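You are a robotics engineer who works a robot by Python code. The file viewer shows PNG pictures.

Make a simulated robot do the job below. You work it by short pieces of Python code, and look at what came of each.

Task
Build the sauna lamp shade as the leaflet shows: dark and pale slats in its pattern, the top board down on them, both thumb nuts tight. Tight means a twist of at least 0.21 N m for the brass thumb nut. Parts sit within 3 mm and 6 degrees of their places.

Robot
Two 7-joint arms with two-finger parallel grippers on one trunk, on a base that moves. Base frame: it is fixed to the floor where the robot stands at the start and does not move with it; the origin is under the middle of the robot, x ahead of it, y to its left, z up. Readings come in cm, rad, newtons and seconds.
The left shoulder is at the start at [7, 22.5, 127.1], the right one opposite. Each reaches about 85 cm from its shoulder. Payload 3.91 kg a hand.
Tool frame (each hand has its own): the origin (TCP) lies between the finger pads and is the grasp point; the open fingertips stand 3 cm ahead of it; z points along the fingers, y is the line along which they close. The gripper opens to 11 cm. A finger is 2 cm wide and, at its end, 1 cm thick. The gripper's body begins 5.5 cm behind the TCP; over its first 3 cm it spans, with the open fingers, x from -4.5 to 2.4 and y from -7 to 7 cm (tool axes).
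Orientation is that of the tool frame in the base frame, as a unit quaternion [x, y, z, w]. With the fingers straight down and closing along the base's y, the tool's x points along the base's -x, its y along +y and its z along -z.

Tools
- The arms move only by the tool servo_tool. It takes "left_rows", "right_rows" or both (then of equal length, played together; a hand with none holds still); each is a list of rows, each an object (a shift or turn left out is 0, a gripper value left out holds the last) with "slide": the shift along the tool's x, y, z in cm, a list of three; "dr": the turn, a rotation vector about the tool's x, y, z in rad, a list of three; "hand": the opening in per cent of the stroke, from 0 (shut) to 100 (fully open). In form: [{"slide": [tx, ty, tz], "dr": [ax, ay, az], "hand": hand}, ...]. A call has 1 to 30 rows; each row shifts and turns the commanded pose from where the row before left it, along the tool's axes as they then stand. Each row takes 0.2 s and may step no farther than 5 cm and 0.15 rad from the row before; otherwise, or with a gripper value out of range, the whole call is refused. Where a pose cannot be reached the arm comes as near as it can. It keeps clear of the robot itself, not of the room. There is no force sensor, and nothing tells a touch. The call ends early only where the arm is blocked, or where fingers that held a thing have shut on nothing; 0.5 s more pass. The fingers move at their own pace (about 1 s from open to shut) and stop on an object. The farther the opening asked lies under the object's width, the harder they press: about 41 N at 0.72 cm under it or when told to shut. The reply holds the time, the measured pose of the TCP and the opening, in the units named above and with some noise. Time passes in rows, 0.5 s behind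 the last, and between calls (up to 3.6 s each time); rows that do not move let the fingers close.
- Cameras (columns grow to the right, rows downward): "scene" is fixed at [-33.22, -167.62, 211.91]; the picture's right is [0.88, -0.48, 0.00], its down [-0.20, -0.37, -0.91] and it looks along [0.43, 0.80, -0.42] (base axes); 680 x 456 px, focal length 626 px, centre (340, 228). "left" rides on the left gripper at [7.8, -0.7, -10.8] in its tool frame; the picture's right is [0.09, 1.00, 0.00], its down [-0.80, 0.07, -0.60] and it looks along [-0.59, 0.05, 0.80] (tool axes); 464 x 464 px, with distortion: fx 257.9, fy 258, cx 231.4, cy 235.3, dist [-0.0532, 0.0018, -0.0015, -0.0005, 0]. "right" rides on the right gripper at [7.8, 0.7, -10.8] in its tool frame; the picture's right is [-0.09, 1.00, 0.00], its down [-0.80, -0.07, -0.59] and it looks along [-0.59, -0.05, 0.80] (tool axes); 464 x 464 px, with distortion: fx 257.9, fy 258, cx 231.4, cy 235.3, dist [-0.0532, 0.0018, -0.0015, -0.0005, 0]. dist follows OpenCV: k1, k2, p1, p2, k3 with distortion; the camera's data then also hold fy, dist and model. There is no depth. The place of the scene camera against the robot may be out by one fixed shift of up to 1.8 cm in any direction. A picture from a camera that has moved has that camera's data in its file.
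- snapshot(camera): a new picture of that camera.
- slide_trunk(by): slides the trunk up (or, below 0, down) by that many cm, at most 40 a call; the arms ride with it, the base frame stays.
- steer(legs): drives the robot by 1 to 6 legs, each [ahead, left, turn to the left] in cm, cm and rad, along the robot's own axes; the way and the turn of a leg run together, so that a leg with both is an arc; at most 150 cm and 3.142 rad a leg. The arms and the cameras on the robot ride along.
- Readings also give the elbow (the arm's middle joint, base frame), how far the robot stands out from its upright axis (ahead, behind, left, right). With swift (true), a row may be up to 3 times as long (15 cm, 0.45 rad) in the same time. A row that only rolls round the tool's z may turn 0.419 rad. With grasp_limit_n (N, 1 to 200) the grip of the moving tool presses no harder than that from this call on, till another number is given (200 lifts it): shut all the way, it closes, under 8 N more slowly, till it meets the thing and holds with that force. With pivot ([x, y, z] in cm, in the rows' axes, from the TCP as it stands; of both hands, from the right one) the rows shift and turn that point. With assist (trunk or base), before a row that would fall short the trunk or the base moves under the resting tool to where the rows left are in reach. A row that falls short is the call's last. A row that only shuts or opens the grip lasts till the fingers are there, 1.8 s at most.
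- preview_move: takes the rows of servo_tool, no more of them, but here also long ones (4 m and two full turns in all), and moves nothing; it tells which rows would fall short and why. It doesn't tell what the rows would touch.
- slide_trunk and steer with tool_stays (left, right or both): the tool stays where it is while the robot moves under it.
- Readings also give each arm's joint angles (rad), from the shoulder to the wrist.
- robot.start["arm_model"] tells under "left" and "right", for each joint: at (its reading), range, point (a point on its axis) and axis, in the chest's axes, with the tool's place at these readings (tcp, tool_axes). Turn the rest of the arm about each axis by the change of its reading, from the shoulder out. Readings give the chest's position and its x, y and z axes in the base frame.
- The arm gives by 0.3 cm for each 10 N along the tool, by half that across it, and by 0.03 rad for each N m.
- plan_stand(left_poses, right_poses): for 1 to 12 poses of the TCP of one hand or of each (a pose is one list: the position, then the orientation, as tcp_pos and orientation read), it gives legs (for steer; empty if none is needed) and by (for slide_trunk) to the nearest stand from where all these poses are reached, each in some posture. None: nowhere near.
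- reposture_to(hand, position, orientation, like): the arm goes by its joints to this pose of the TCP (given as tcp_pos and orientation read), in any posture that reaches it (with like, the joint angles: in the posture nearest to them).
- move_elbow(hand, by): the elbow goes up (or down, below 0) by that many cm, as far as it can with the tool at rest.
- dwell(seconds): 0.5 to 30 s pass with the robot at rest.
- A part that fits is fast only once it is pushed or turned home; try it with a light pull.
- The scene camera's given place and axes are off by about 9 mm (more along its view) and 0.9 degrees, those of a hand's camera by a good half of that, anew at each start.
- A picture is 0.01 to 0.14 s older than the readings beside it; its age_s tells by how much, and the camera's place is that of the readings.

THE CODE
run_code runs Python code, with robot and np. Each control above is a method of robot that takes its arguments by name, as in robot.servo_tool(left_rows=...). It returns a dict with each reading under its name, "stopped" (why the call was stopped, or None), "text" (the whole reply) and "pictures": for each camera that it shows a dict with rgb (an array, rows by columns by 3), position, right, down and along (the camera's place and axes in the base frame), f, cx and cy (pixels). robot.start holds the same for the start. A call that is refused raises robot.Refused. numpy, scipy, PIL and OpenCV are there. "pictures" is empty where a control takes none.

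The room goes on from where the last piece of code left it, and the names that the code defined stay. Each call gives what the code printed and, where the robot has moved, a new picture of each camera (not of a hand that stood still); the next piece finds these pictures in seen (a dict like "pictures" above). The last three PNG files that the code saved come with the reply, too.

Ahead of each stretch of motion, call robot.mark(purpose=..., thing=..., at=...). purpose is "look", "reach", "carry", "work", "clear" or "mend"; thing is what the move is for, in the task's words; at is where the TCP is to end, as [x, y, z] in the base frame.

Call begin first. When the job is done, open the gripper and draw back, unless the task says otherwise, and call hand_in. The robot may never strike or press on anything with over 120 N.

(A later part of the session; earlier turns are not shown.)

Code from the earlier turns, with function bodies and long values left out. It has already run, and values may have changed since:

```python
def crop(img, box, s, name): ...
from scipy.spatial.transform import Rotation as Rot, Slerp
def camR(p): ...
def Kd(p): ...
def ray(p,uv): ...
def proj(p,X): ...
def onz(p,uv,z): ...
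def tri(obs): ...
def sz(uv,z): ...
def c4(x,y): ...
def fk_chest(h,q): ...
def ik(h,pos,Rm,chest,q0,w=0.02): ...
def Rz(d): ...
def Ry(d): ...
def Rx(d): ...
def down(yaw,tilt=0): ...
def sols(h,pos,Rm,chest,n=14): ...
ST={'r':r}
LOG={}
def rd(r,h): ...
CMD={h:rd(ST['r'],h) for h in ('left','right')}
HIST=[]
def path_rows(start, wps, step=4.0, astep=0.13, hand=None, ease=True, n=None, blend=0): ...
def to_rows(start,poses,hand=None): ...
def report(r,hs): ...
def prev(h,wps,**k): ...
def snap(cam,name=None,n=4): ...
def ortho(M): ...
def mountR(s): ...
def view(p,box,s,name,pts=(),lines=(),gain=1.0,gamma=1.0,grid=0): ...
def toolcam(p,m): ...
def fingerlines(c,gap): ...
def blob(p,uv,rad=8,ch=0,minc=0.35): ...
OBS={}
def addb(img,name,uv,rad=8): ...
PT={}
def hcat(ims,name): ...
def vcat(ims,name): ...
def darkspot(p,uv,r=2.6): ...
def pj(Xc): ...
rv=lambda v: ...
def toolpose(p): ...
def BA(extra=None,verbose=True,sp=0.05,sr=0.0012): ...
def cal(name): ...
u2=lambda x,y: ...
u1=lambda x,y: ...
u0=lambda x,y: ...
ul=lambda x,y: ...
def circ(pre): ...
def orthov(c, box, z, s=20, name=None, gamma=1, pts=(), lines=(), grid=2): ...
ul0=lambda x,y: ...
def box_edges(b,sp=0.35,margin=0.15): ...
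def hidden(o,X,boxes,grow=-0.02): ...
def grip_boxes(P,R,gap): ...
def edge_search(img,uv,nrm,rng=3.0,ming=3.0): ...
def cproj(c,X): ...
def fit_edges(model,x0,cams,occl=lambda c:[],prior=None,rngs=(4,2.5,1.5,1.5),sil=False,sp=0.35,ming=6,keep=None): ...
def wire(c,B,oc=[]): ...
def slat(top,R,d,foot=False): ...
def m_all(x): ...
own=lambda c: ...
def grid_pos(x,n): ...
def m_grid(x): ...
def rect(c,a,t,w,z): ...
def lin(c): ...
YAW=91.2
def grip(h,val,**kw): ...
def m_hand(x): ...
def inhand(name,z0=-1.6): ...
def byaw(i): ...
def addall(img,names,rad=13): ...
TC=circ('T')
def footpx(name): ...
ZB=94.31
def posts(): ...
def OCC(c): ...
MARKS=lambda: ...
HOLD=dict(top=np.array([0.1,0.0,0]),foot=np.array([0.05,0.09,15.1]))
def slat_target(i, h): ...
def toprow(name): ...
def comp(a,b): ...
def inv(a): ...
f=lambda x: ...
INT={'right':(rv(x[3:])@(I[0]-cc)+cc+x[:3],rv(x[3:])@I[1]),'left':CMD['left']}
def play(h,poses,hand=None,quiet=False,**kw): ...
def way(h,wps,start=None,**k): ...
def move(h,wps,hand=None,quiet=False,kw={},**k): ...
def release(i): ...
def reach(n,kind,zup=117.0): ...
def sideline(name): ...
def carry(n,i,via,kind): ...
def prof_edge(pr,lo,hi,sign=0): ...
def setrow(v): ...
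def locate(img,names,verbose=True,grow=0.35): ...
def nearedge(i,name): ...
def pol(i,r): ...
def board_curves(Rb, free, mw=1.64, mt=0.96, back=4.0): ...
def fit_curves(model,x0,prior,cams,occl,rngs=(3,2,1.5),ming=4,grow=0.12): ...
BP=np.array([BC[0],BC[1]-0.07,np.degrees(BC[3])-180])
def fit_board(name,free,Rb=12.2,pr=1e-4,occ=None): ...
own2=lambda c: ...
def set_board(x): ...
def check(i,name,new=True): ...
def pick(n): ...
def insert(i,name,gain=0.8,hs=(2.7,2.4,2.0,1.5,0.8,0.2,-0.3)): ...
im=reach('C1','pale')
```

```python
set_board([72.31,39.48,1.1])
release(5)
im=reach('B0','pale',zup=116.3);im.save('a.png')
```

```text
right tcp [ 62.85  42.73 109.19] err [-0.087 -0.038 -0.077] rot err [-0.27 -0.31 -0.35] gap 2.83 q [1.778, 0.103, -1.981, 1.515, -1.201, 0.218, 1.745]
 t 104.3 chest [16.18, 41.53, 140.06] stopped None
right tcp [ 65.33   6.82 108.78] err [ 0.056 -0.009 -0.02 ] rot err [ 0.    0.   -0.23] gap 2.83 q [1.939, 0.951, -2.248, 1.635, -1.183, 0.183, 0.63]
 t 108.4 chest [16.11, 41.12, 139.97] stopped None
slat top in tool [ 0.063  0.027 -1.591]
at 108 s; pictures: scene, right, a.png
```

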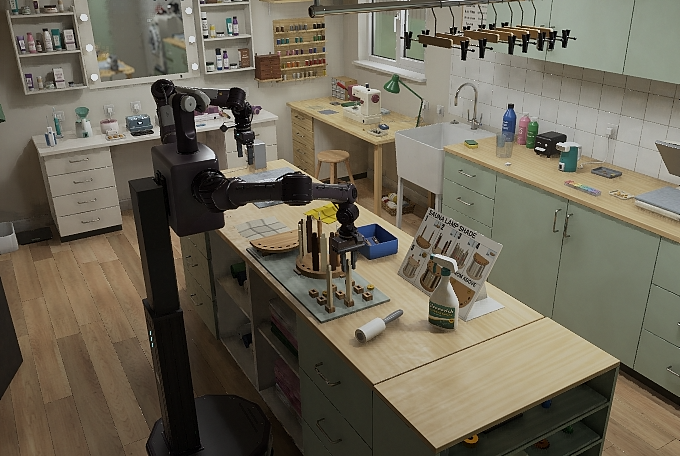

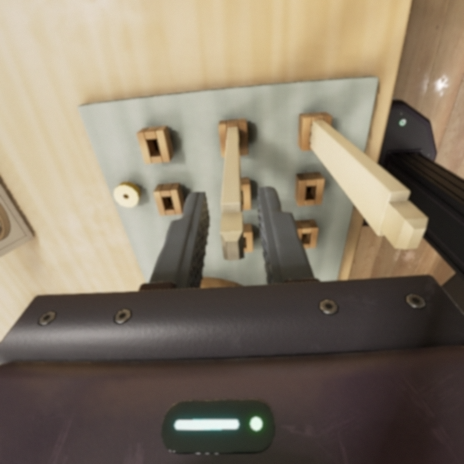

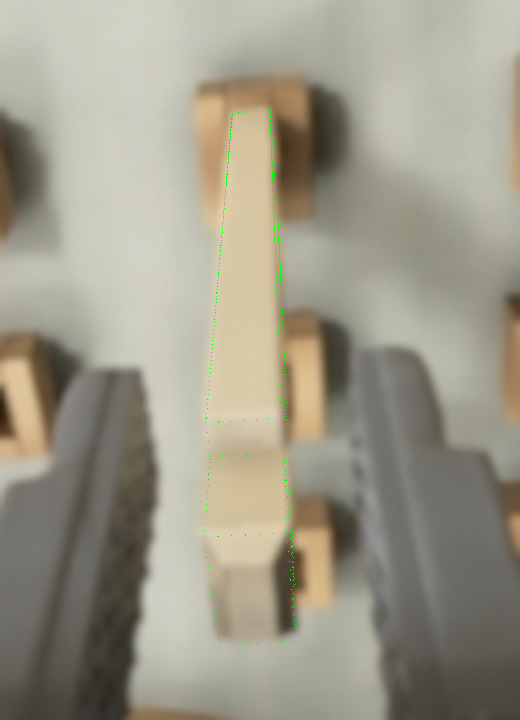

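```python
pick('B0');HOLD['foot'][1]=0.03
carry('B0',4,[(60.6,32,YAW),(61.4,37.5,YAW)],'pale')
check(4,'A4');nearedge(4,'A4');print(prof_edge(lin(LOG['A4'])['rgb'][:,231:236].mean(1),123,132,1))
```

```text
right tcp [ 65.4    6.94 109.  ] err [0.126 0.111 0.2  ] rot err [ 0.    0.   -0.07] gap 0.9 q [1.939, 0.949, -2.246, 1.632, -1.185, 0.187, 0.628]
 t 110.0 chest [16.12, 41.11, 139.97] stopped None
foot [ 0.052  0.05  15.196] expected end row [232.423 126.773]
right tcp [ 62.26  39.25 112.32] err [-0.05  -0.099  0.014] rot err [ 0.03  0.12 -0.16] gap 0.9 q [1.878, 0.223, -1.99, 1.651, -1.199, 0.267, 1.398]
 t 114.6 chest [16.17, 41.43, 140.1] stopped None
A4 board [72.336 39.457  1.175 12.185  1.655  1.053] sd [0.009 0.011 0.102] n 81 med 0.12
tip off (along, across, height) [0.037 0.045 0.641] lean deg [0.065 0.106] yaw err -0.08 side [-0.606 -1.826 37.424 41.587]
A4 mortise end: seen minus predicted px -1.60 g 23
(126.81261750949021, 31.44282466854586)
at 115 s; pictures: scene, right, a.png
```

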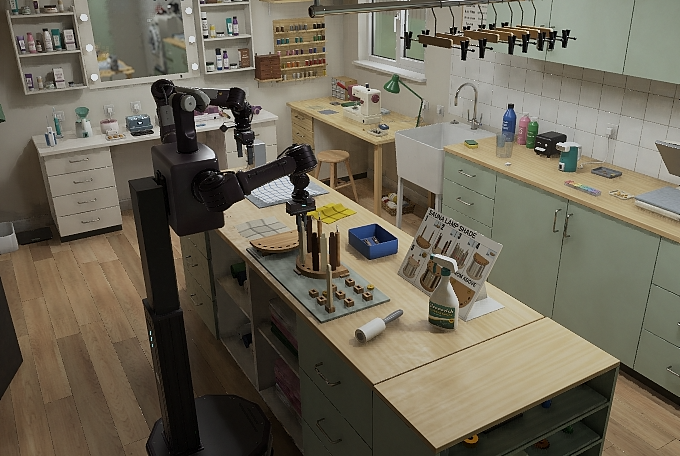

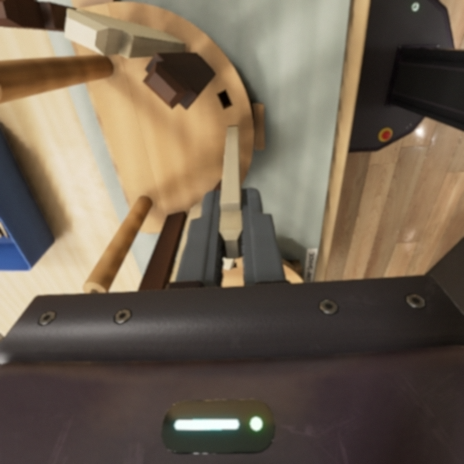

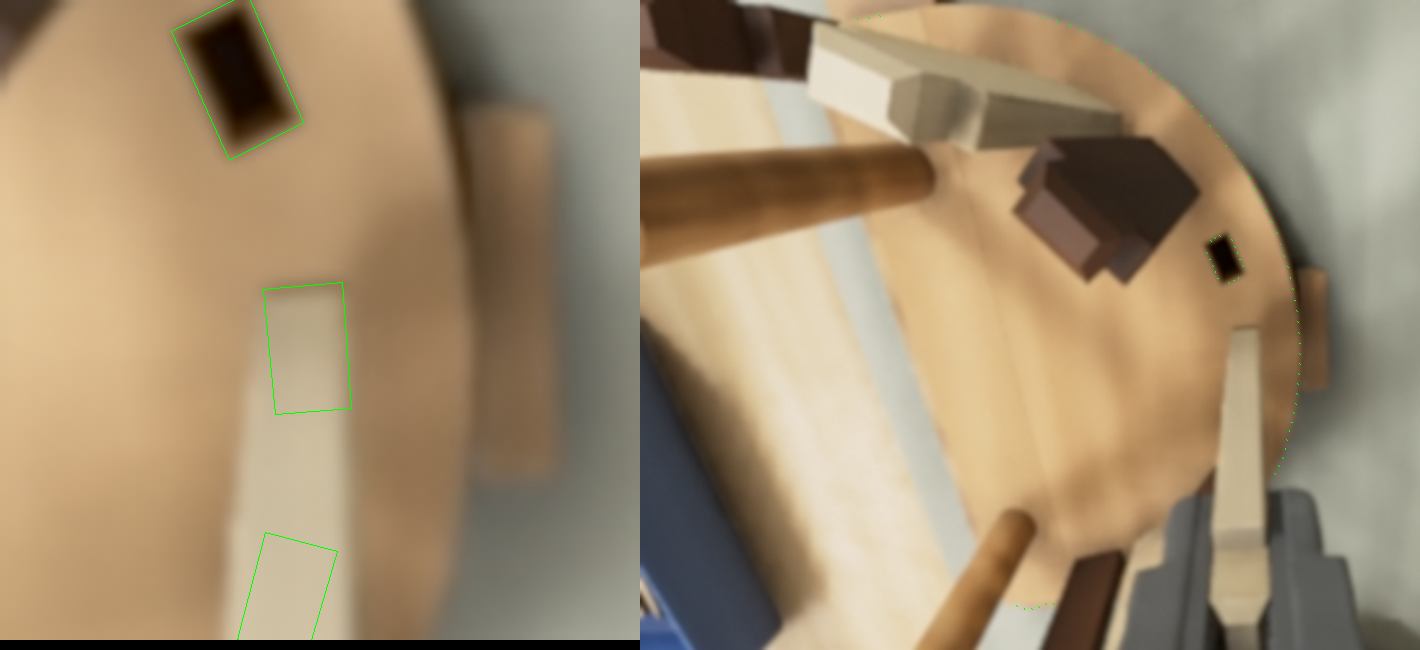

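```python
e=insert(4,'A4',0.6,(2.5,2.1,1.5,0.8,0.2,-0.3))
if e[2]<-2.15:
    release(4)
    im=reach('A0','pale',zup=115.6);im.save('b.png')
```

```text
right tcp [ 62.36  39.31 109.4 ] err [ 0.024 -0.003  0.194] rot err [ 0.12 -0.13 -0.08] gap 0.9 q [1.817, 0.211, -2.018, 1.628, -1.161, 0.211, 1.389]
 t 116.1 chest [16.13, 41.45, 140.12] stopped None
I4 board [72.311 39.469  1.257 12.185  1.655  1.053] sd [0.011 0.015 0.119] n 67 med 0.08
tip off (along, across, height) [-0.087 -0.034 -2.394] lean deg [-0.098 -0.138] yaw err -0.02 side [-0.642 -1.709 27.296 36.796]
toprow [258.11, 202.93] [258.96, 202.94]
right tcp [ 62.39  39.24 109.16] err [ 0.054 -0.073 -0.046] rot err [ 0.03 -0.05 -0.08] gap 2.8 q [1.813, 0.209, -2.019, 1.627, -1.159, 0.209, 1.389]
 t 117.2 chest [16.19, 41.42, 140.1] stopped None
right tcp [ 57.44   6.54 108.98] err [ 0.235 -0.123  0.18 ] rot err [ 0.08 -0.08 -0.15] gap 2.8 q [2.066, 1.185, -2.332, 1.946, -1.227, 0.058, 0.684]
 t 121.0 chest [16.08, 41.17, 140.07] stopped None
slat top in tool [-0.095  0.206 -1.536]
at 121 s; pictures: scene, right, a.png, b.png
```

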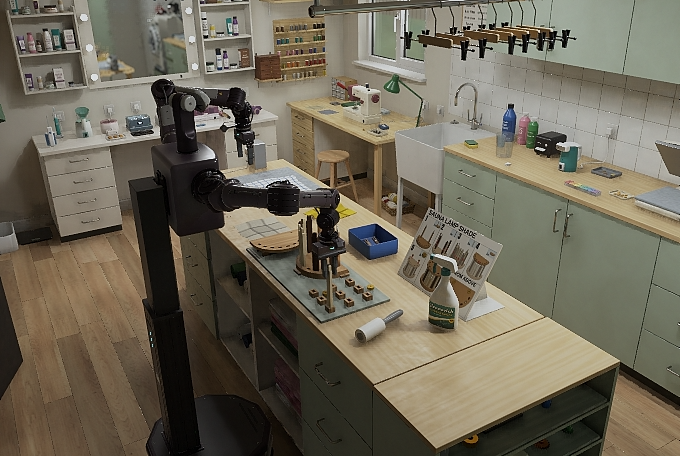

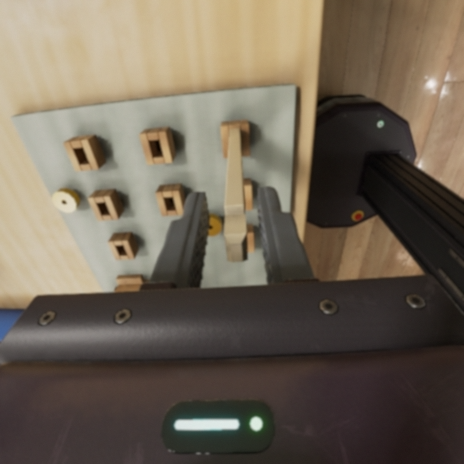

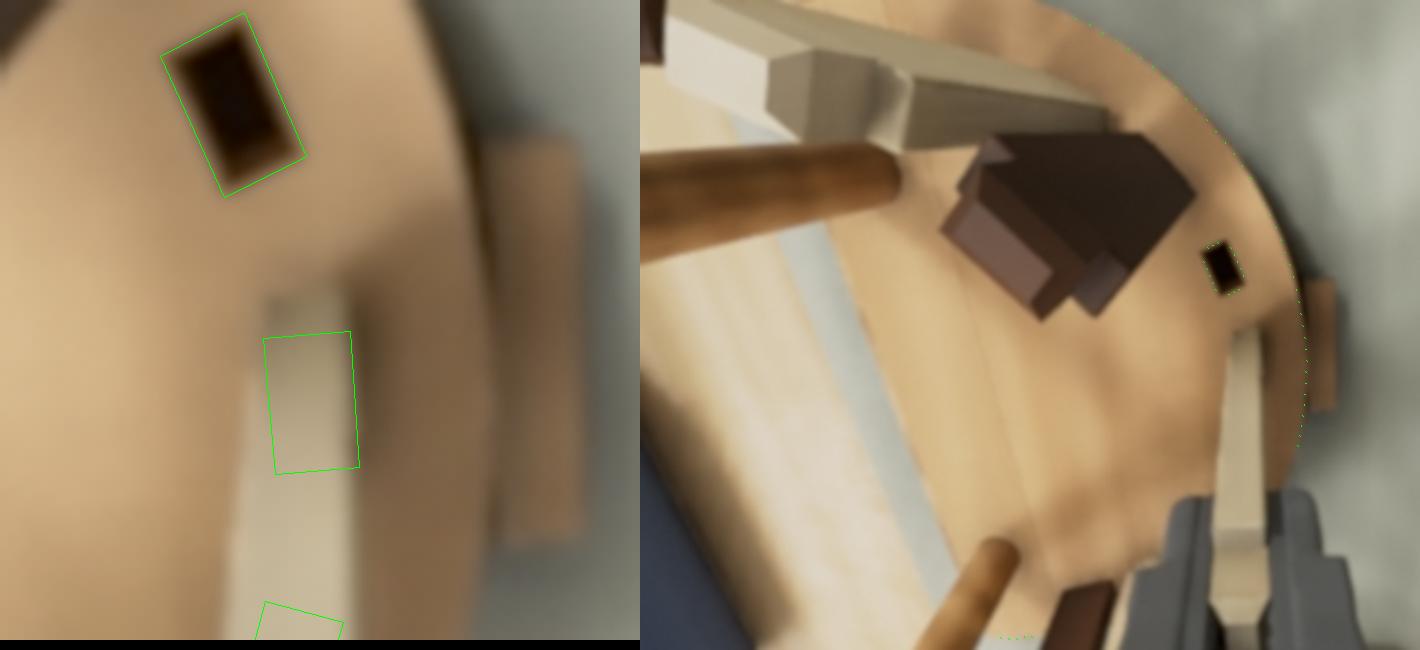

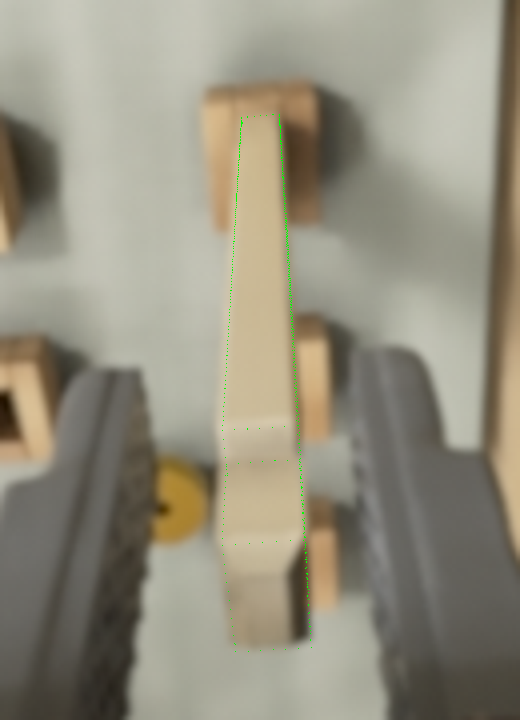

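```python
PRE=[None]
def grip(h,val,**kw):
    rows=[{'hand':float(val)}]
    if PRE[0] is not None:
        d=np.array(PRE[0],float);PRE[0]=None;rows=[{'slide':[float(v) for v in d]}]+rows
        CMD[h]=comp(CMD[h],(d,np.eye(3)));INT[h]=comp(INT[h],(d,np.eye(3)))
    r=robot.servo_tool(**{h+'_rows':rows},**kw);ST['r']=r;HIST.append((h,CMD[h],{a:b for a,b in r.items() if a!='pictures'},INT[h]));report(r,[h]);return r
set_board([72.32,39.47,1.15])
PRE[0]=[-0.05,0.16,0]
pick('A0');HOLD['foot'][1]=0.03
carry('A0',3,[(58.4,30,108),pol(3,13.0),pol(3,11.4)],'pale')
check(3,'A3');nearedge(3,'A3');print(prof_edge(lin(LOG['A3'])['rgb'][:,233:237].mean(1),123,132,1))
```

```text
right tcp [ 57.22   6.58 109.07] err [ 0.176 -0.129  0.27 ] rot err [ 0.08 -0.24 -0.15] gap 0.93 q [2.07, 1.194, -2.33, 1.958, -1.232, 0.054, 0.686]
 t 122.9 chest [16.06, 41.16, 140.07] stopped None
foot [-0.065  0.05  15.275] expected end row [232.528 127.826]
right tcp [ 63.09  35.69 112.41] err [ 0.066 -0.091  0.025] rot err [-0.43  0.02  0.06] gap 0.93 q [1.892, 0.318, -2.012, 1.691, -1.201, 0.258, 0.986]
 t 127.3 chest [16.15, 41.49, 140.07] stopped None
A3 board [72.364 39.445  1.109 12.185  1.655  1.053] sd [0.014 0.01  0.298] n 60 med 0.09
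tip off (along, across, height) [0.097 0.048 0.643] lean deg [0.288 0.177] yaw err 0.06 side [-0.32  -1.703  5.129  5.178]
A3 mortise end: seen minus predicted px -1.09 g 11
(129.38780992357744, 1.6950949477701998)
at 127 s; pictures: scene, right, a.png
```

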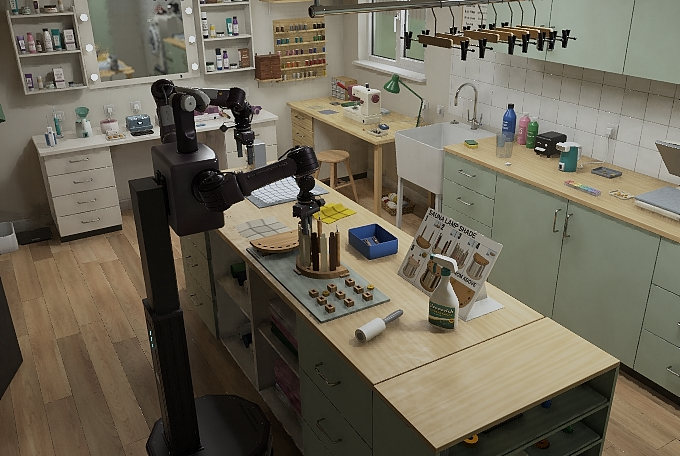

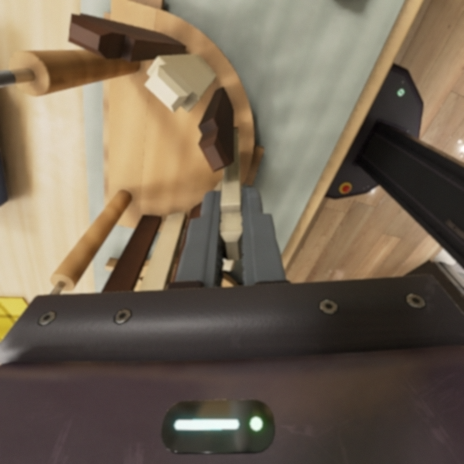

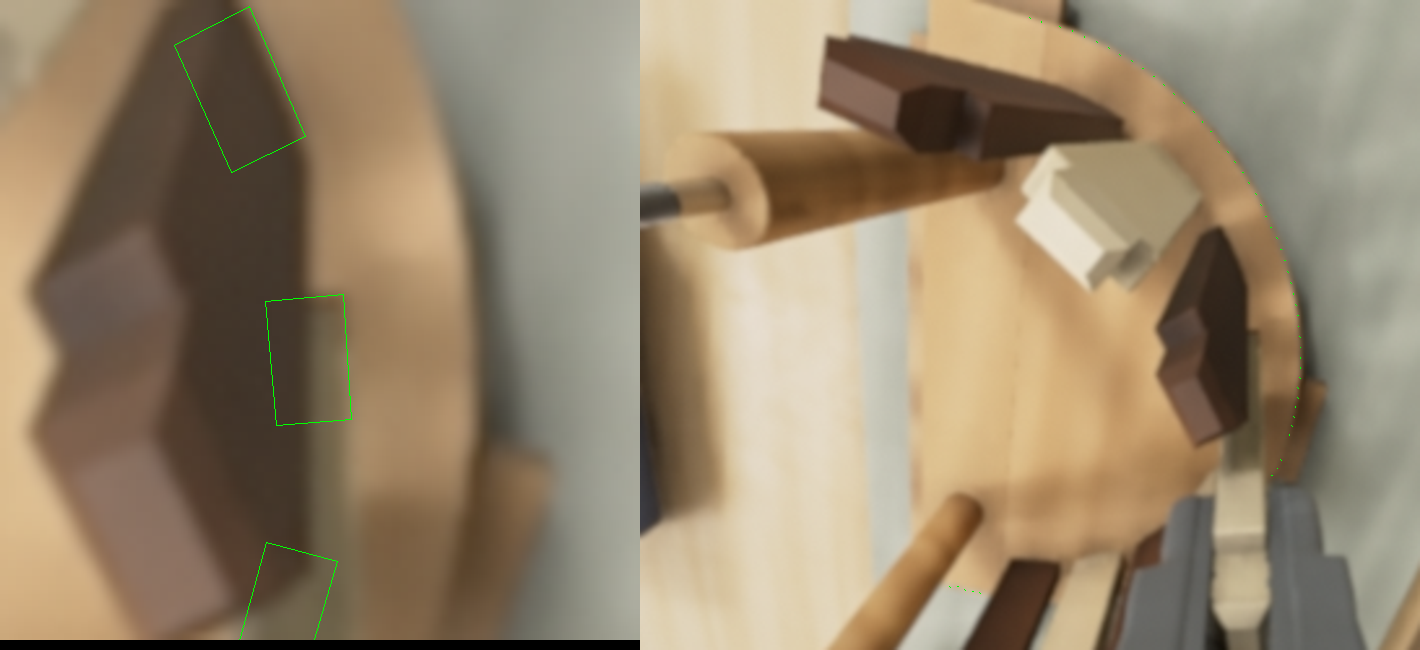

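```python
setrow(128.2);HOLD['foot'][1]=0.03
e=insert(3,'A3',0.6,(2.5,2.1,1.5,0.8,0.2,-0.3))
```

```text
right tcp [ 63.13  35.55 109.43] err [ 0.051 -0.178  0.145] rot err [ 0.39  0.01 -0.03] gap 0.93 q [1.843, 0.309, -2.056, 1.676, -1.136, 0.215, 0.983]
 t 128.7 chest [16.12, 41.5, 140.09] stopped None
I3 board [72.354 39.427  1.035 12.185  1.655  1.053] sd [0.015 0.011 0.326] n 51 med 0.12
tip off (along, across, height) [-0.115  0.007 -2.479] lean deg [-0.397 -0.004] yaw err -0.07 side [ 0.767 -1.219  0.09   6.384]
toprow [259.55, 205.02] [265.59, 203.04]
at 129 s; pictures: scene, right, a.png
```

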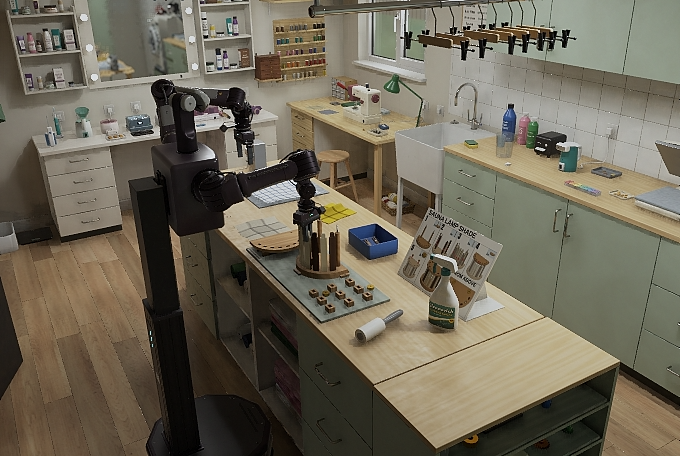

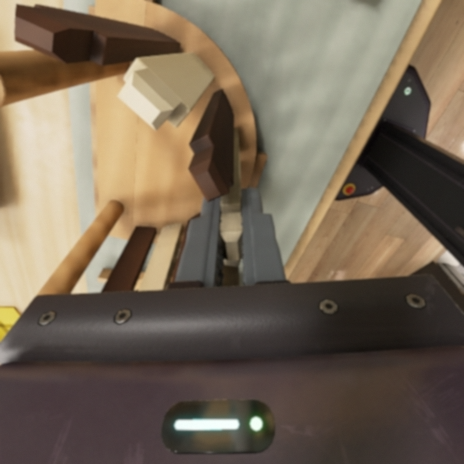

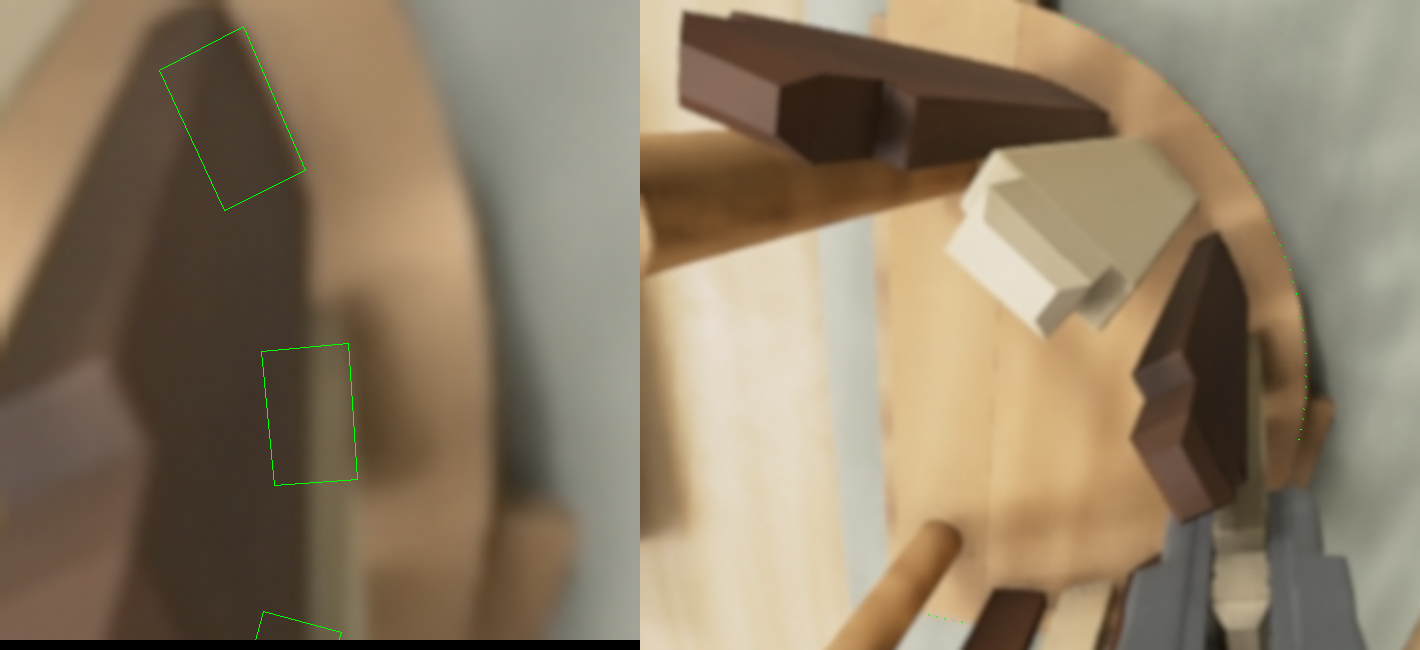

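```python
print('2nd batten far end',onz(cal('R8'),(359,195.5),94.15),onz(cal('R9'),(381,205),94.15),'first',onz(cal('R8'),(316,192),94.15))
print('table edge',onz(cal('L1'),(200,55),90.4))
def horiz(yaw,s=1):
    z=np.array([np.cos(np.radians(yaw)),np.sin(np.radians(yaw)),0]);y=np.array([0,0,1.])*s
    return np.stack([np.cross(y,z),y,z],1)
print(ST['r']['left_joint angles'])
for cz in(140,130,120):
  for sgn in(1,-1):
    for nm,p,y in(('pre',[45,69.7,94.8],1.2),('place',[74.4,51.6,110],-88.9),('over',[74.4,51.6,115],-88.9)):
        print(cz,sgn,nm,[(float(s[0]),s[1].round(2).tolist(),s[2].round().tolist()) for s in sols('left',p,horiz(y,sgn),[16.2,41.5,cz],10)[:1]])
```

```text
2nd batten far end [76.472 66.807 94.15 ] [76.81  68.895 94.15 ] first [76.665 61.011 94.15 ]
table edge [48.393 68.56  90.4  ]
[-0.047, 2.313, 0.337, 2.059, -1.374, 0.759, 2.288]
140 1 pre [(0.43, [-0.71, 0.61, -0.6, 1.65, 1.04, 0.51, -0.89], [8.0, 80.0, 120.0])]
140 1 place [(0.81, [0.98, 0.61, -1.29, 0.92, -0.63, 1.19, -1.02], [44.0, 79.0, 126.0])]
140 1 over [(0.87, [1.03, 0.74, -1.35, 1.14, -0.38, 1.14, -0.74], [43.0, 83.0, 128.0])]
140 -1 pre [(0.34, [-0.66, 0.66, -0.69, 1.63, 1.12, 0.47, 2.29], [9.0, 81.0, 120.0])]
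140 -1 place [(0.69, [0.99, 0.64, -1.39, 0.98, -0.38, 1.2, 2.31], [44.0, 80.0, 127.0])]
140 -1 over [(0.41, [0.94, 0.6, -0.99, 0.96, -1.06, 1.03, 1.88], [44.0, 79.0, 126.0])]
130 1 pre [(0.28, [-0.85, 0.9, -0.65, 2.05, 1.19, 0.33, -0.98], [9.0, 87.0, 116.0])]
130 1 place [(0.88, [1.03, 0.77, -1.18, 1.23, -0.58, 1.06, -0.79], [43.0, 83.0, 119.0])]
130 1 over [(0.97, [1.11, 0.84, -1.23, 1.34, -0.45, 1.04, -0.59], [42.0, 85.0, 121.0])]
130 -1 pre [(0.28, [-0.86, 0.9, -0.65, 2.05, 1.19, 0.33, 2.16], [9.0, 87.0, 116.0])]
130 -1 place [(0.67, [1.02, 0.77, -1.16, 1.22, -0.61, 1.06, 2.33], [43.0, 83.0, 119.0])]
130 -1 over [(0.6, [0.99, 0.75, -0.93, 1.26, -0.87, 0.96, 2.26], [43.0, 83.0, 119.0])]
120 1 pre []
120 1 place [(0.94, [1.15, 0.86, -1.14, 1.39, -0.53, 1.01, -0.55], [42.0, 85.0, 112.0])]
120 1 over [(0.99, [1.3, 0.92, -1.27, 1.45, -0.34, 1.01, -0.32], [42.0, 86.0, 116.0])]
120 -1 pre [(0.04, [2.2, 1.91, 2.42, 2.41, 1.42, 0.22, 2.07], [15.0, 92.0, 112.0])]
120 -1 place [(0.5, [1.01, 0.74, -0.8, 1.31, -0.97, 0.9, 2.3], [43.0, 83.0, 109.0])]
120 -1 over [(0.52, [1.08, 0.77, -0.79, 1.35, -0.95, 0.89, 2.42], [43.0, 84.0, 111.0])]
at 129 s; pictures: none, as the robot has not moved
```

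```python
set_board([72.34,39.45,1.1])
p,R=INT['right']
wr=[(np.r_[p[:2],115.5],R),(np.r_[p[:2]+[.5,.3],118],R),([70,39.0,126.5],down(181.1))]
LY=1.24
wl=[([44,71,112],Slerp([0,1],Rot.from_matrix([CMD['left'][1],horiz(LY)]))(0.7).as_matrix()),([42,69.5,96],horiz(LY))]
rr,pr_=path_rows(INT['right'],wr,n=20,blend=0.4);rl,pl_=path_rows(CMD['left'],wl,n=20,blend=2)
print(max(np.linalg.norm(x['dr']) for x in rl),max(np.linalg.norm(x['slide']) for x in rl))
print(robot.preview_move(left_rows=rl,right_rows=rr)['text'])
q=np.array(ST['r']['left_joint angles'])
for P,R in pl_:
    q,e,mg=ik('left',P,R,np.array([16.2,41.5,140]),q,w=0.03);print(P.round(1),q.round(2),round(e,2),round(mg,2))
```

```text
0.10982149740594536 2.841076270298545
left hand would fall short: row 5, 6, 7, 8, 9, 10, 11, 12, 13, 14, 15, 16, 17, 18, 19, 20 (row 5: joint 4, 5 at its end (1 is at the shoulder); short by 0.5 cm and 0.035 rad; another posture of the arm reaches the last pose; with assist the robot looks for a place from which the rows are in reach)
[ 53.7  74.9 132.7] [-0.01  2.37  0.26  2.11 -1.25  0.74  2.33] 0.0 0.2
[ 52.9  74.6 131.1] [ 0.04  2.34  0.24  2.23 -1.22  0.62  2.35] 0.0 0.23
[ 52.2  74.3 129.4] [ 0.07  2.3   0.24  2.34 -1.21  0.49  2.37] 0.0 0.17
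[ 51.4  74.  127.8] [ 0.09  2.27  0.23  2.44 -1.21  0.36  2.39] 0.0 0.07
[ 50.7  73.7 126.2] [-0.1   2.02  0.47  2.51 -1.47  0.16  2.38] 0.37 0.0
[ 49.9  73.4 124.6] [-0.23  2.01  0.53  2.51 -1.47  0.03  2.36] 2.58 0.0
[ 49.1  73.1 123. ] [-0.4   2.01  0.6   2.51 -1.47 -0.13  2.34] 4.63 0.0
[ 48.4  72.8 121.4] [-0.61  2.02  0.68  2.51 -1.47 -0.32  2.35] 6.42 0.0
[ 47.6  72.5 119.8] [-0.85  2.08  0.73  2.51 -1.47 -0.58  2.43] 7.78 0.0
[ 46.9  72.2 118.1] [-1.03  2.41  0.57  2.51 -1.47 -0.88  2.8 ] 8.33 0.0
[ 46.1  71.9 116.5] [-1.14  2.56  0.37  2.51 -1.47 -1.19  3.  ] 7.99 0.0
[ 45.4  71.6 114.8] [-1.15  2.29  0.21  2.51 -0.9  -1.58  2.25] 7.27 0.0
[ 44.7  71.3 112.9] [-1.15  2.56  0.02  2.51 -0.39 -1.67  1.99] 6.15 0.0
[ 44.2  71.  110.8] [-1.15  2.57  0.02  2.51 -0.44 -1.69  1.99] 6.24 0.0
[ 43.7  70.7 108.4] [-1.15  2.57  0.03  2.51 -0.49 -1.72  1.97] 7.88 0.0
[ 43.2  70.4 105.8] [-1.15  2.57  0.04  2.51 -0.54 -1.74  1.95] 10.52 0.0
[ 42.9  70.2 103. ] [-1.15  2.57  0.05  2.51 -0.58 -1.76  1.92] 13.7 0.0
[ 42.5  69.9 100.2] [-1.15  2.57  0.06  2.51 -0.63 -1.78  1.9 ] 17.14 0.0
[42.2 69.6 97.4] [-1.15  2.57  0.07  2.51 -0.69 -1.8   1.88] 20.7 0.0
[42.  69.5 96. ] [-1.15  2.57  0.07  2.51 -0.72 -1.81  1.87] 22.5 0.0
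at 129 s; pictures: scene
```

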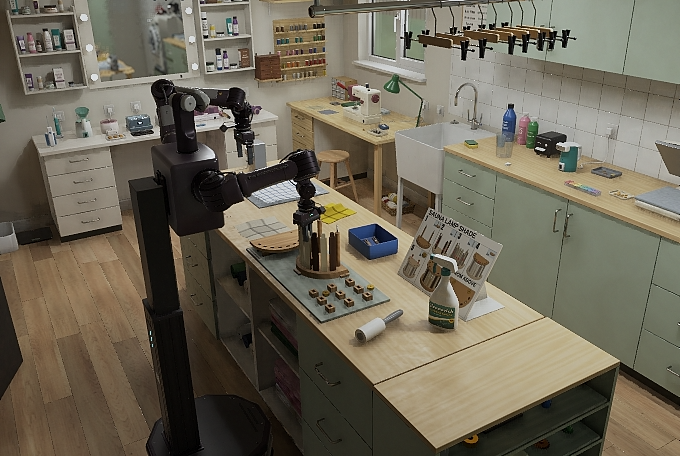

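```python
CH=np.array([16.2,41.5,140.])
q0=np.array(ST['r']['left_joint angles'])
for tp in([42,69.5,98],[43,69.5,102]):
    qt,e,mg=ik('left',np.array(tp,float),horiz(LY),CH,np.array([-0.71,0.61,-0.6,1.65,1.04,0.51,-0.89]),w=0.03);print(tp,qt,e,mg)
    for t in np.linspace(0,1,11):
        p,R,pts=fk_chest('left',q0+(qt-q0)*t);print('  tcp',(p+CH).round(1),'z',R[:,2].round(2),'cam',(p+CH+R@[7.8,0,-10.8]).round(0),'wrist',(pts[5]+CH).round(0),'elbow',(pts[3]+CH).round(0))
def hand_on_board(c,z,yaw,u=2.25,ins=0.15):
    # yaw = direction of the board's back (flat edge normal)
    return np.r_[c,z]+Rz(yaw)@[u,12.185-ins,0],horiz(yaw-90)
q=qt
pp=path_rows(hand_on_board(TC[:2],94.8,91.24),[hand_on_board(TC[:2],98,91.24),hand_on_board(TC[:2]+[3,1],115.5,55),hand_on_board(BP[:2],115,1.1),hand_on_board(BP[:2],110,1.1)],blend=0.5)[1]
for P,R in pp:
    q,e,mg=ik('left',P,R,CH,q,w=0.03);print(P.round(1),q.round(2),round(e,2),round(mg,2))
```

```text
[42, 69.5, 98] [-0.83   0.689 -0.623  1.786  1.123  0.506 -0.91 ] 6.376413909986176e-05 0.32155231029481235
  tcp [ 53.7  75.  133.8] z [ 0.  0. -1.] cam [ 46.  75. 145.] wrist [ 54.  75. 153.] elbow [ 26.  85. 161.]
  tcp [ 56.5  73.1 128.2] z [ 0.03 -0.26 -0.96] cam [ 49.  79. 138.] wrist [ 56.  78. 147.] elbow [ 27.  89. 157.]
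  tcp [ 58.5  71.  123.3] z [ 0.08 -0.5  -0.86] cam [ 52.  81. 130.] wrist [ 57.  80. 140.] elbow [ 27.  91. 152.]
  tcp [ 59.8  69.  119. ] z [ 0.16 -0.69 -0.71] cam [ 54.  81. 121.] wrist [ 57.  82. 132.] elbow [ 27.  93. 147.]
  tcp [ 60.5  67.6 115.3] z [ 0.28 -0.81 -0.52] cam [ 56.  80. 114.] wrist [ 55.  83. 125.] elbow [ 26.  94. 142.]
  tcp [ 60.4  66.9 111.9] z [ 0.43 -0.84 -0.33] cam [ 56.  79. 108.] wrist [ 52.  83. 118.] elbow [ 24.  94. 137.]
  tcp [ 59.3  67.  108.6] z [ 0.59 -0.79 -0.17] cam [ 55.  79. 104.] wrist [ 48.  82. 112.] elbow [ 21.  93. 133.]
  tcp [ 57.   67.6 105.3] z [ 0.75 -0.66 -0.05] cam [ 52.  79. 100.] wrist [ 43.  80. 106.] elbow [ 18.  91. 129.]
  tcp [ 53.3  68.5 102.3] z [ 0.88 -0.47  0.02] cam [47. 79. 98.] wrist [ 37.  77. 102.] elbow [ 14.  89. 126.]
  tcp [48.3 69.2 99.7] z [ 0.97 -0.23  0.03] cam [40. 79. 97.] wrist [30. 74. 99.] elbow [ 10.  86. 124.]
  tcp [42.  69.5 98. ] z [1.   0.02 0.  ] cam [31. 77. 98.] wrist [23. 69. 98.] elbow [  6.  82. 123.]
[43, 69.5, 102] [-0.869  0.805 -0.638  1.949  1.164  0.42  -0.956] 9.445549907155763e-05 0.28253030036689486
  tcp [ 53.7  75.  133.8] z [ 0.  0. -1.] cam [ 46.  75. 145.] wrist [ 54.  75. 153.] elbow [ 26.  85. 161.]
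  tcp [ 56.1  73.  127.9] z [ 0.02 -0.25 -0.97] cam [ 49.  79. 137.] wrist [ 56.  78. 146.] elbow [ 27.  88. 157.]
  tcp [ 57.7  70.4 122.7] z [ 0.06 -0.48 -0.88] cam [ 51.  80. 129.] wrist [ 57.  79. 139.] elbow [ 27.  91. 152.]
  tcp [ 58.6  67.7 118.4] z [ 0.13 -0.67 -0.73] cam [ 54.  80. 121.] wrist [ 56.  81. 132.] elbow [ 27.  93. 148.]
  tcp [ 58.9  65.6 115. ] z [ 0.24 -0.8  -0.55] cam [ 55.  78. 114.] wrist [ 54.  81. 125.] elbow [ 26.  94. 143.]
  tcp [ 58.7  64.3 112.3] z [ 0.38 -0.85 -0.36] cam [ 56.  77. 109.] wrist [ 51.  80. 119.] elbow [ 24.  94. 139.]
  tcp [ 57.8  64.  109.9] z [ 0.55 -0.82 -0.19] cam [ 55.  76. 105.] wrist [ 47.  79. 113.] elbow [ 22.  93. 135.]
  tcp [ 56.   64.6 107.7] z [ 0.72 -0.69 -0.05] cam [ 52.  76. 103.] wrist [ 42.  78. 109.] elbow [ 19.  92. 131.]
  tcp [ 53.1  66.1 105.5] z [ 0.87 -0.5   0.02] cam [ 47.  77. 101.] wrist [ 37.  76. 105.] elbow [ 15.  90. 128.]
  tcp [ 48.8  67.8 103.5] z [ 0.97 -0.25  0.04] cam [ 40.  78. 101.] wrist [ 30.  73. 103.] elbow [ 11.  88. 126.]
  tcp [ 43.   69.5 102. ] z [1.   0.02 0.  ] cam [ 32.  77. 102.] wrist [ 24.  69. 102.] elbow [  7.  85. 125.]
[51.5 69.6 96.7] [-0.58  0.67 -0.62  1.71  0.98  0.35 -0.93] 0.0 0.49
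[ 52.4  70.5 100.3] [-0.61  0.85 -0.62  1.83  0.97  0.3  -0.88] 0.0 0.5
[ 53.6  72.  103.7] [-0.62  1.07 -0.62  1.91  0.98  0.27 -0.75] 0.0 0.48
[ 54.9  73.6 107.1] [-0.59  1.31 -0.66  1.95  1.03  0.27 -0.59] 0.0 0.43
[ 56.2  75.1 110.5] [-0.51  1.52 -0.74  1.95  1.09  0.3  -0.42] 0.0 0.38
[ 57.4  76.5 113.9] [-0.38  1.67 -0.84  1.92  1.11  0.38 -0.26] 0.0 0.36
[ 59.1  75.5 115.5] [-0.28  1.68 -0.82  1.9   0.99  0.49 -0.21] 0.0 0.47
[ 61.2  72.2 115.4] [-0.19  1.58 -0.74  1.88  0.75  0.59 -0.28] 0.0 0.64
[ 63.3  68.9 115.3] [-0.04  1.46 -0.71  1.84  0.46  0.68 -0.38] 0.0 0.68
[ 65.5  65.5 115.3] [ 0.17  1.32 -0.76  1.77  0.18  0.76 -0.49] 0.0 0.74
[ 67.6  62.2 115.2] [ 0.39  1.19 -0.85  1.67 -0.06  0.82 -0.59] 0.0 0.84
[ 69.7  58.9 115.1] [ 0.6   1.06 -0.97  1.54 -0.24  0.89 -0.67] 0.0 0.97
[ 71.8  55.6 115.1] [ 0.8   0.93 -1.11  1.38 -0.36  0.98 -0.73] 0.0 1.03
[ 73.8  52.4 114.8] [ 0.98  0.77 -1.28  1.18 -0.43  1.1  -0.78] 0.0 0.91
[ 74.4  51.5 112. ] [ 1.    0.68 -1.35  1.04 -0.42  1.17 -0.82] 0.0 0.84
[ 74.4  51.5 110. ] [ 0.99  0.64 -1.38  0.98 -0.41  1.2  -0.85] 0.0 0.81
at 129 s; pictures: none, as the robot has not moved
```

```python
release(3)
robot.mark(purpose='clear',thing='pale slat',at=[70,39,126.5])
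CMD['right']=INT['right'];p,R=CMD['right']
play('right',way('right',[(np.r_[p[:2],115.0],R),([70,39.0,126.5],down(181.1))],blend=0.4,step=3.2),hand={4:100})
snap('right','O1',8);c=cal('O1')
view(c,(60,0,400,290),3.6,'a.png',pts=cproj(c,[np.r_[PT['B%d'%i][:2],ZB+16.7] for i in range(9)]+[q+[0,0,112.6] for q in posts()]),gamma=.9,grid=20)
```

```text
right tcp [ 63.1   35.7  109.29] err [ 0.021 -0.028  0.005] rot err [ 0.1  -0.21 -0.1 ] gap 2.81 q [1.84, 0.304, -2.058, 1.676, -1.138, 0.208, 0.988]
 t 129.8 chest [16.12, 41.51, 140.09] stopped None
right tcp [ 70.14  39.07 126.69] err [0.14 0.07 0.19] rot err [ 0.   -0.11 -0.18] gap 10.99 q [2.229, 0.051, -2.183, 1.326, -1.182, 0.768, -0.365]
 t 132.7 chest [16.18, 41.38, 139.99] stopped None
at 133 s; pictures: scene, right, a.png
```

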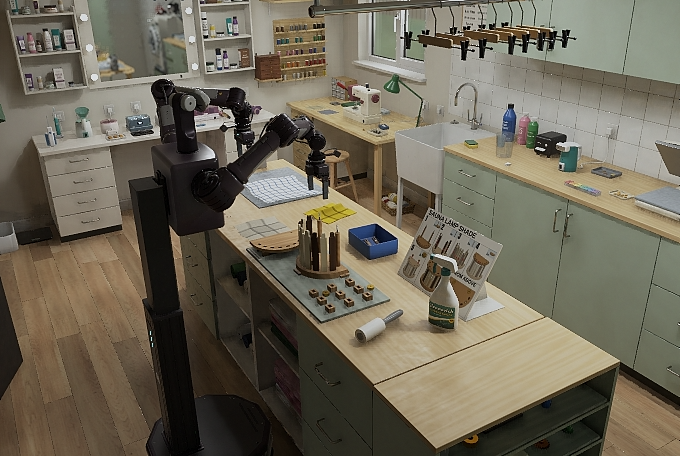

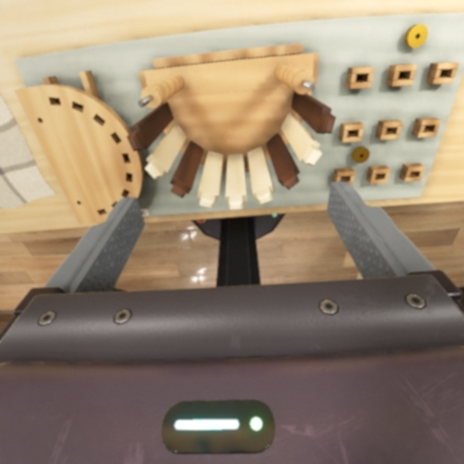

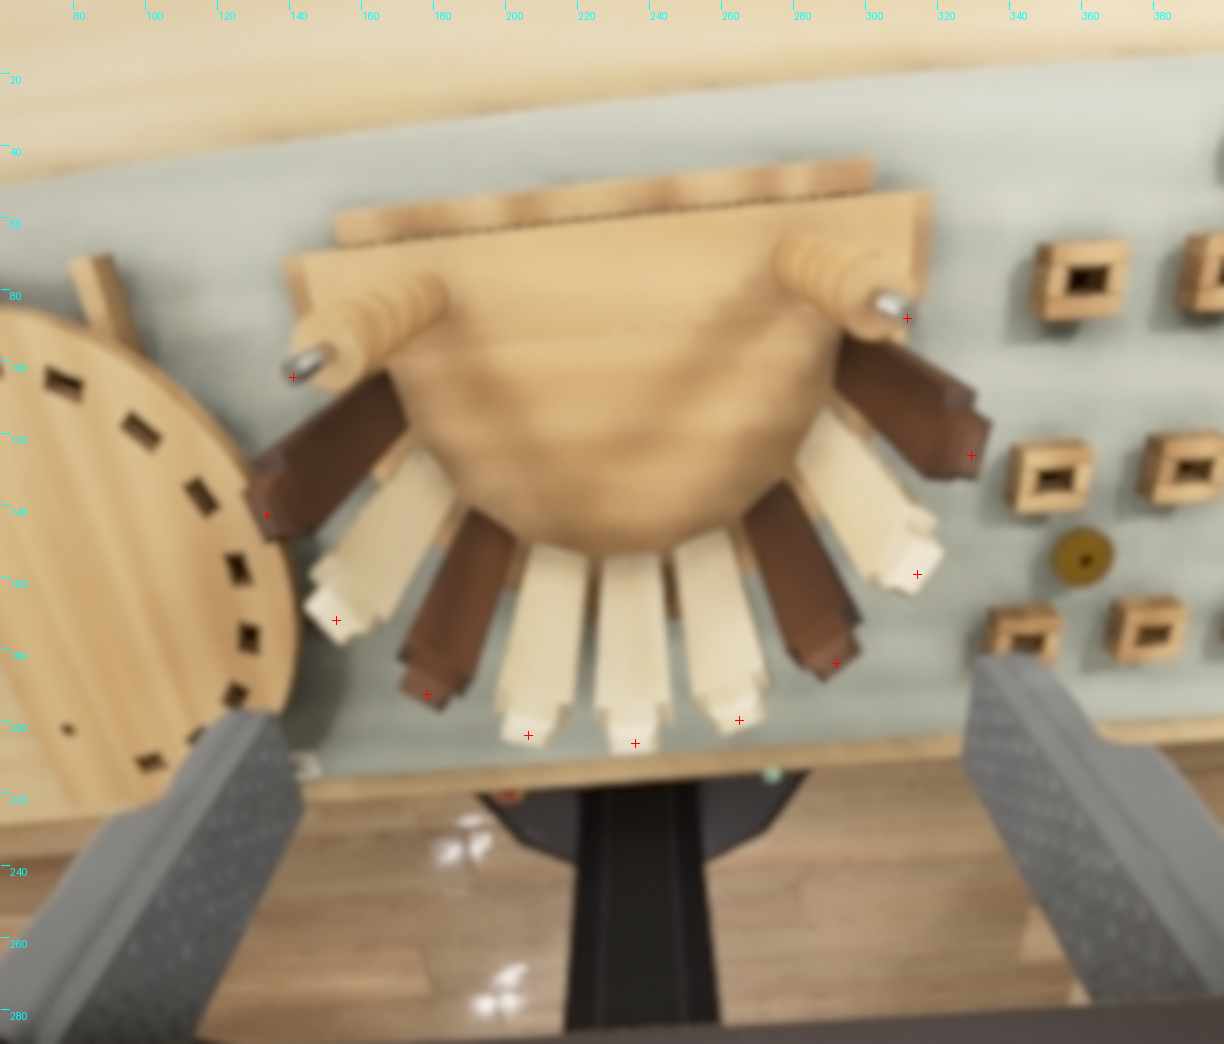

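```python
gp,gR=hand_on_board(TC[:2],94.8,91.24)
robot.mark(purpose='reach',thing='top board',at=[float(v) for v in gp])
tp=np.array([42.5,69.4,105.]);qt,e,mg=ik('left',tp,horiz(LY),CH,qt,w=0.03);print(qt,mg)
r=robot.reposture_to(hand='left',position=tp.tolist(),orientation=Rot.from_matrix(horiz(LY)).as_quat().tolist(),like=qt.tolist())
ST['r']=r;CMD['left']=INT['left']=(tp,horiz(LY));report(r,['left']);print(r['text'][:300])
snap('left','L20',6);c=cal('L20')
view(c,(0,0,464,300),3,'a.png',pts=cproj(c,[PT[n] for n in PT if n[0]=='T']),gamma=.8)
```

```text
[-0.919  0.891 -0.66   2.064  1.228  0.389 -0.985] 0.2334190168464797
left tcp [ 42.53  69.36 105.03] err [ 0.03 -0.04  0.03] rot err [-0.23  0.23  0.14] gap 11.01 q [-0.93, 0.888, -0.646, 2.07, 1.22, 0.394, -0.986]
 t 137.5 chest [15.93, 41.43, 140.06] stopped None
time: 137.5
left_tcp_pos: [42.53, 69.36, 105.03]
left_orientation: [0.494, 0.508, 0.504, 0.494]
left_finger_gap: 11.01
left_joint angles: [-0.93, 0.888, -0.646, 2.07, 1.22, 0.394, -0.986]
left_elbow: [7.56, 86.2, 126.94]
right_tcp_pos: [69.96, 38.92, 126.71]
right_orientation: [1.0, 0.007, 0.001, 0.
at 138 s; pictures: scene, left, a.png
```

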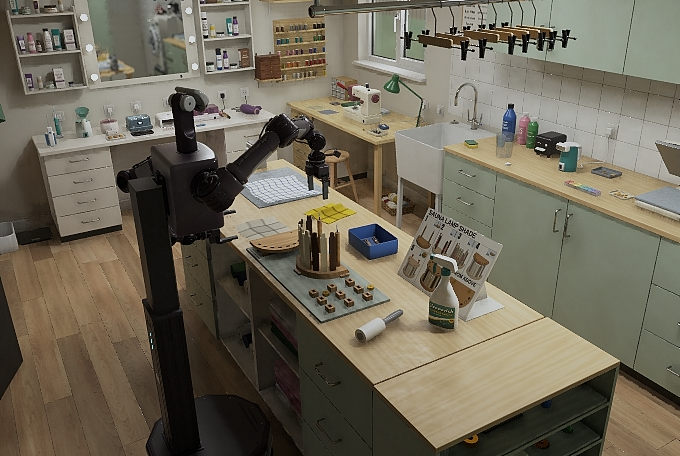

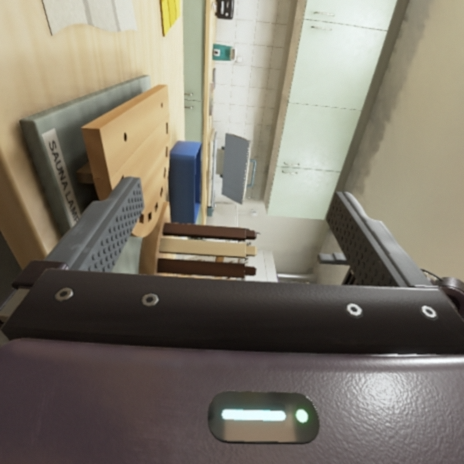

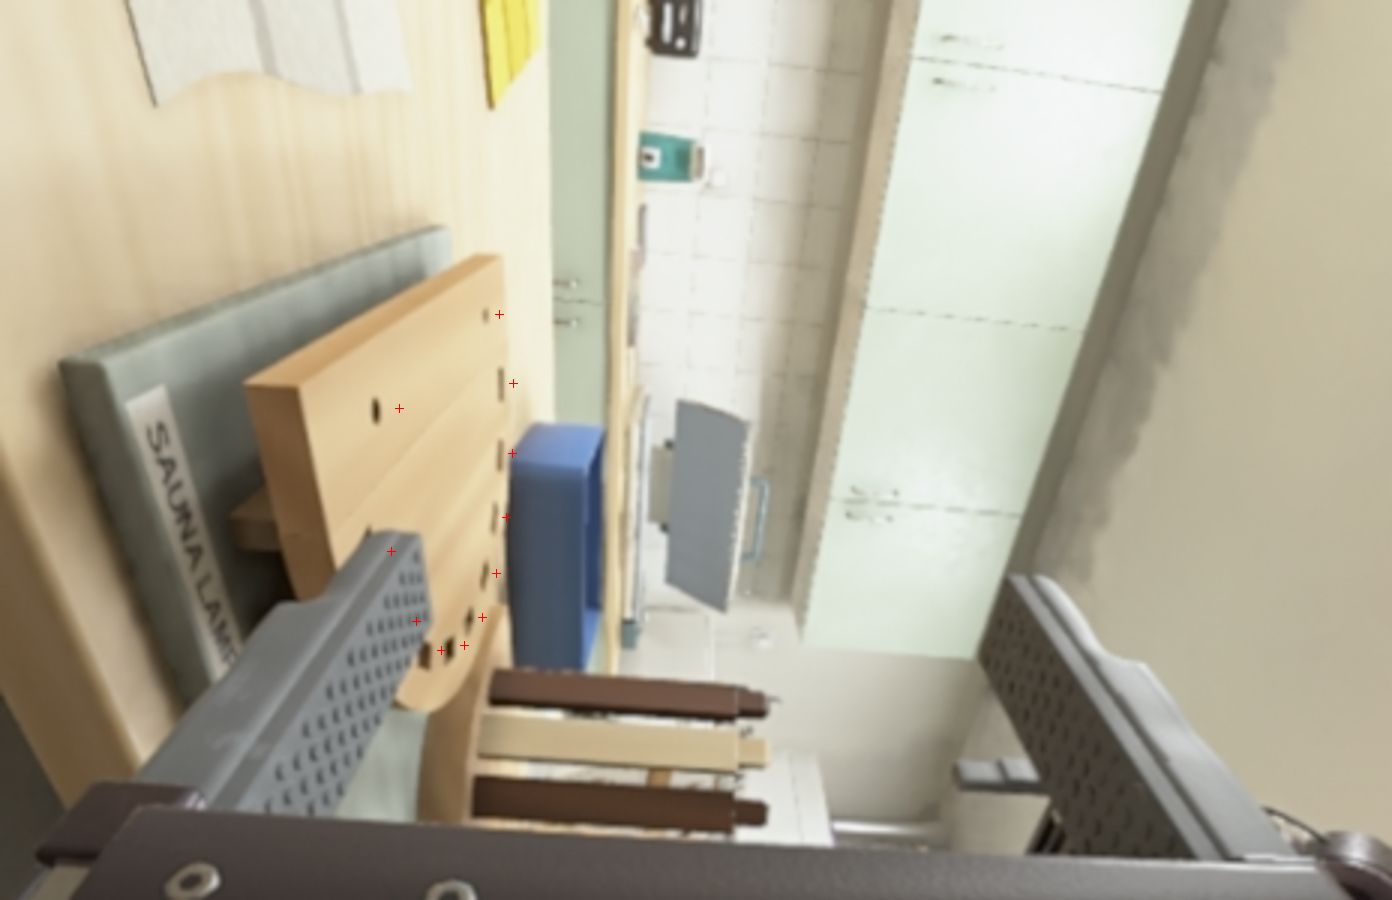

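```python
L20=LOG['L20']
for n,uv,rad in(('TH1',(376,410),7),('T0',(501,383),8),('T1',(500,454),8),('T2',(495,517),7),('T3',(484,574),7),('T4',(469,620),6),('TH0',(486,315),4)):
    b=blob(L20,(uv[0]/3-.5,uv[1]/3-.5),rad,minc=0.15)
    print(n,b)
    if b is not None: OBS[('L20',n)]=b[0]
OBS[('O1','N0')]=darkspot(LOG['O1'],(361,155.2),1.5);OBS[('O1','N1')]=darkspot(LOG['O1'],(418,36),1.8)
for n,uv in(('GB1',((272.5,174.5),(105.5,142))),('GC2',((359,104.5),(169.5,59))),('GC1',((349,167),(184,132.5)))):
    OBS[(n,'N0')]=darkspot(LOG[n],uv[0],2.2);OBS[(n,'N1')]=darkspot(LOG[n],uv[1],2.2)
OBS[('GA2','N0')]=darkspot(LOG['GA2'],(190.7,118.3),2.2);OBS[('A0','N1')]=darkspot(LOG['A0'],(398,7.5),2.2);OBS[('A1','N0')]=darkspot(LOG['A1'],(372,114),2.2)
addall('O1',['T%d'%i for i in range(5)]+['TH0','TH1']);addall('A7',['T%d'%i for i in range(8)]+['TH0'])
ZBold=PT['T4'][2];BPold=BP.copy()
s=BA();BC=circ('B');TC=circ('T');dz=PT['T4'][2]-ZBold;print('dz',dz,PT['N0'],PT['N1'],PT['TH0'],PT['TH1'])
```

```text
TH1 (array([124.86, 136.59]), np.float64(18.772505718153425))
T0 (array([166.555, 127.773]), np.float64(23.874415748619665))
T1 None
T2 (array([164.468, 172.675]), np.float64(21.363412904117048))
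T3 (array([161.031, 191.431]), np.float64(18.889197608948642))
T4 (array([155.891, 206.246]), np.float64(15.69630410279824))
TH0 (array([161.371, 104.628]), np.float64(9.875646709829278))
{'A0': 0.15, 'A1': 0.18, 'A7': 0.22, 'GA2': 0.24, 'GB1': 0.34, 'GC1': 0.31, 'GC2': 0.51, 'L0': 0.33, 'L1': 0.3, 'L2': 0.32, 'L20': 0.37, 'L3': 0.3, 'O1': 0.34, 'R0': 0.37, 'R1': 0.34, 'R2': 0.33, 'R4': 0.46, 'R6': 0.29, 'R7': 0.5, 'R8': 0.38, 'fright': 0.7, 'sright': 0.27, 'fleft': 0.47, 'sleft': 0.39, 'pm': 1.25, 'pg': 0.5, 'pp': 0.5, 'zB': 0.24, 'zT': 0.26}
right [-0.373 -0.015  0.491] [ 0.44   0.336 -0.215] sd [0.045 0.014 0.059] [0.036 0.064 0.044]
left [-0.41  -0.281  0.461] [-0.097 -0.717  0.484] sd [0.045 0.019 0.061] [0.046 0.067 0.05 ]
g [ 0.963 11.184  2.989  2.277  2.553 -6.351  4.654 -6.349]
pt sd [0.028 0.027 0.058]
B [72.336 39.535  9.987] [181.122  19.999] z 93.797 res 0.035
T [63.608 67.554  9.974] [271.241  19.965] z 94.877 res 0.018
dz -0.5099386884658799 [60.968 17.087 92.742] [78.141 12.459 92.698] [71.026 69.696 94.88 ] [56.084 69.354 94.869]
at 138 s; pictures: none, as the robot has not moved
```

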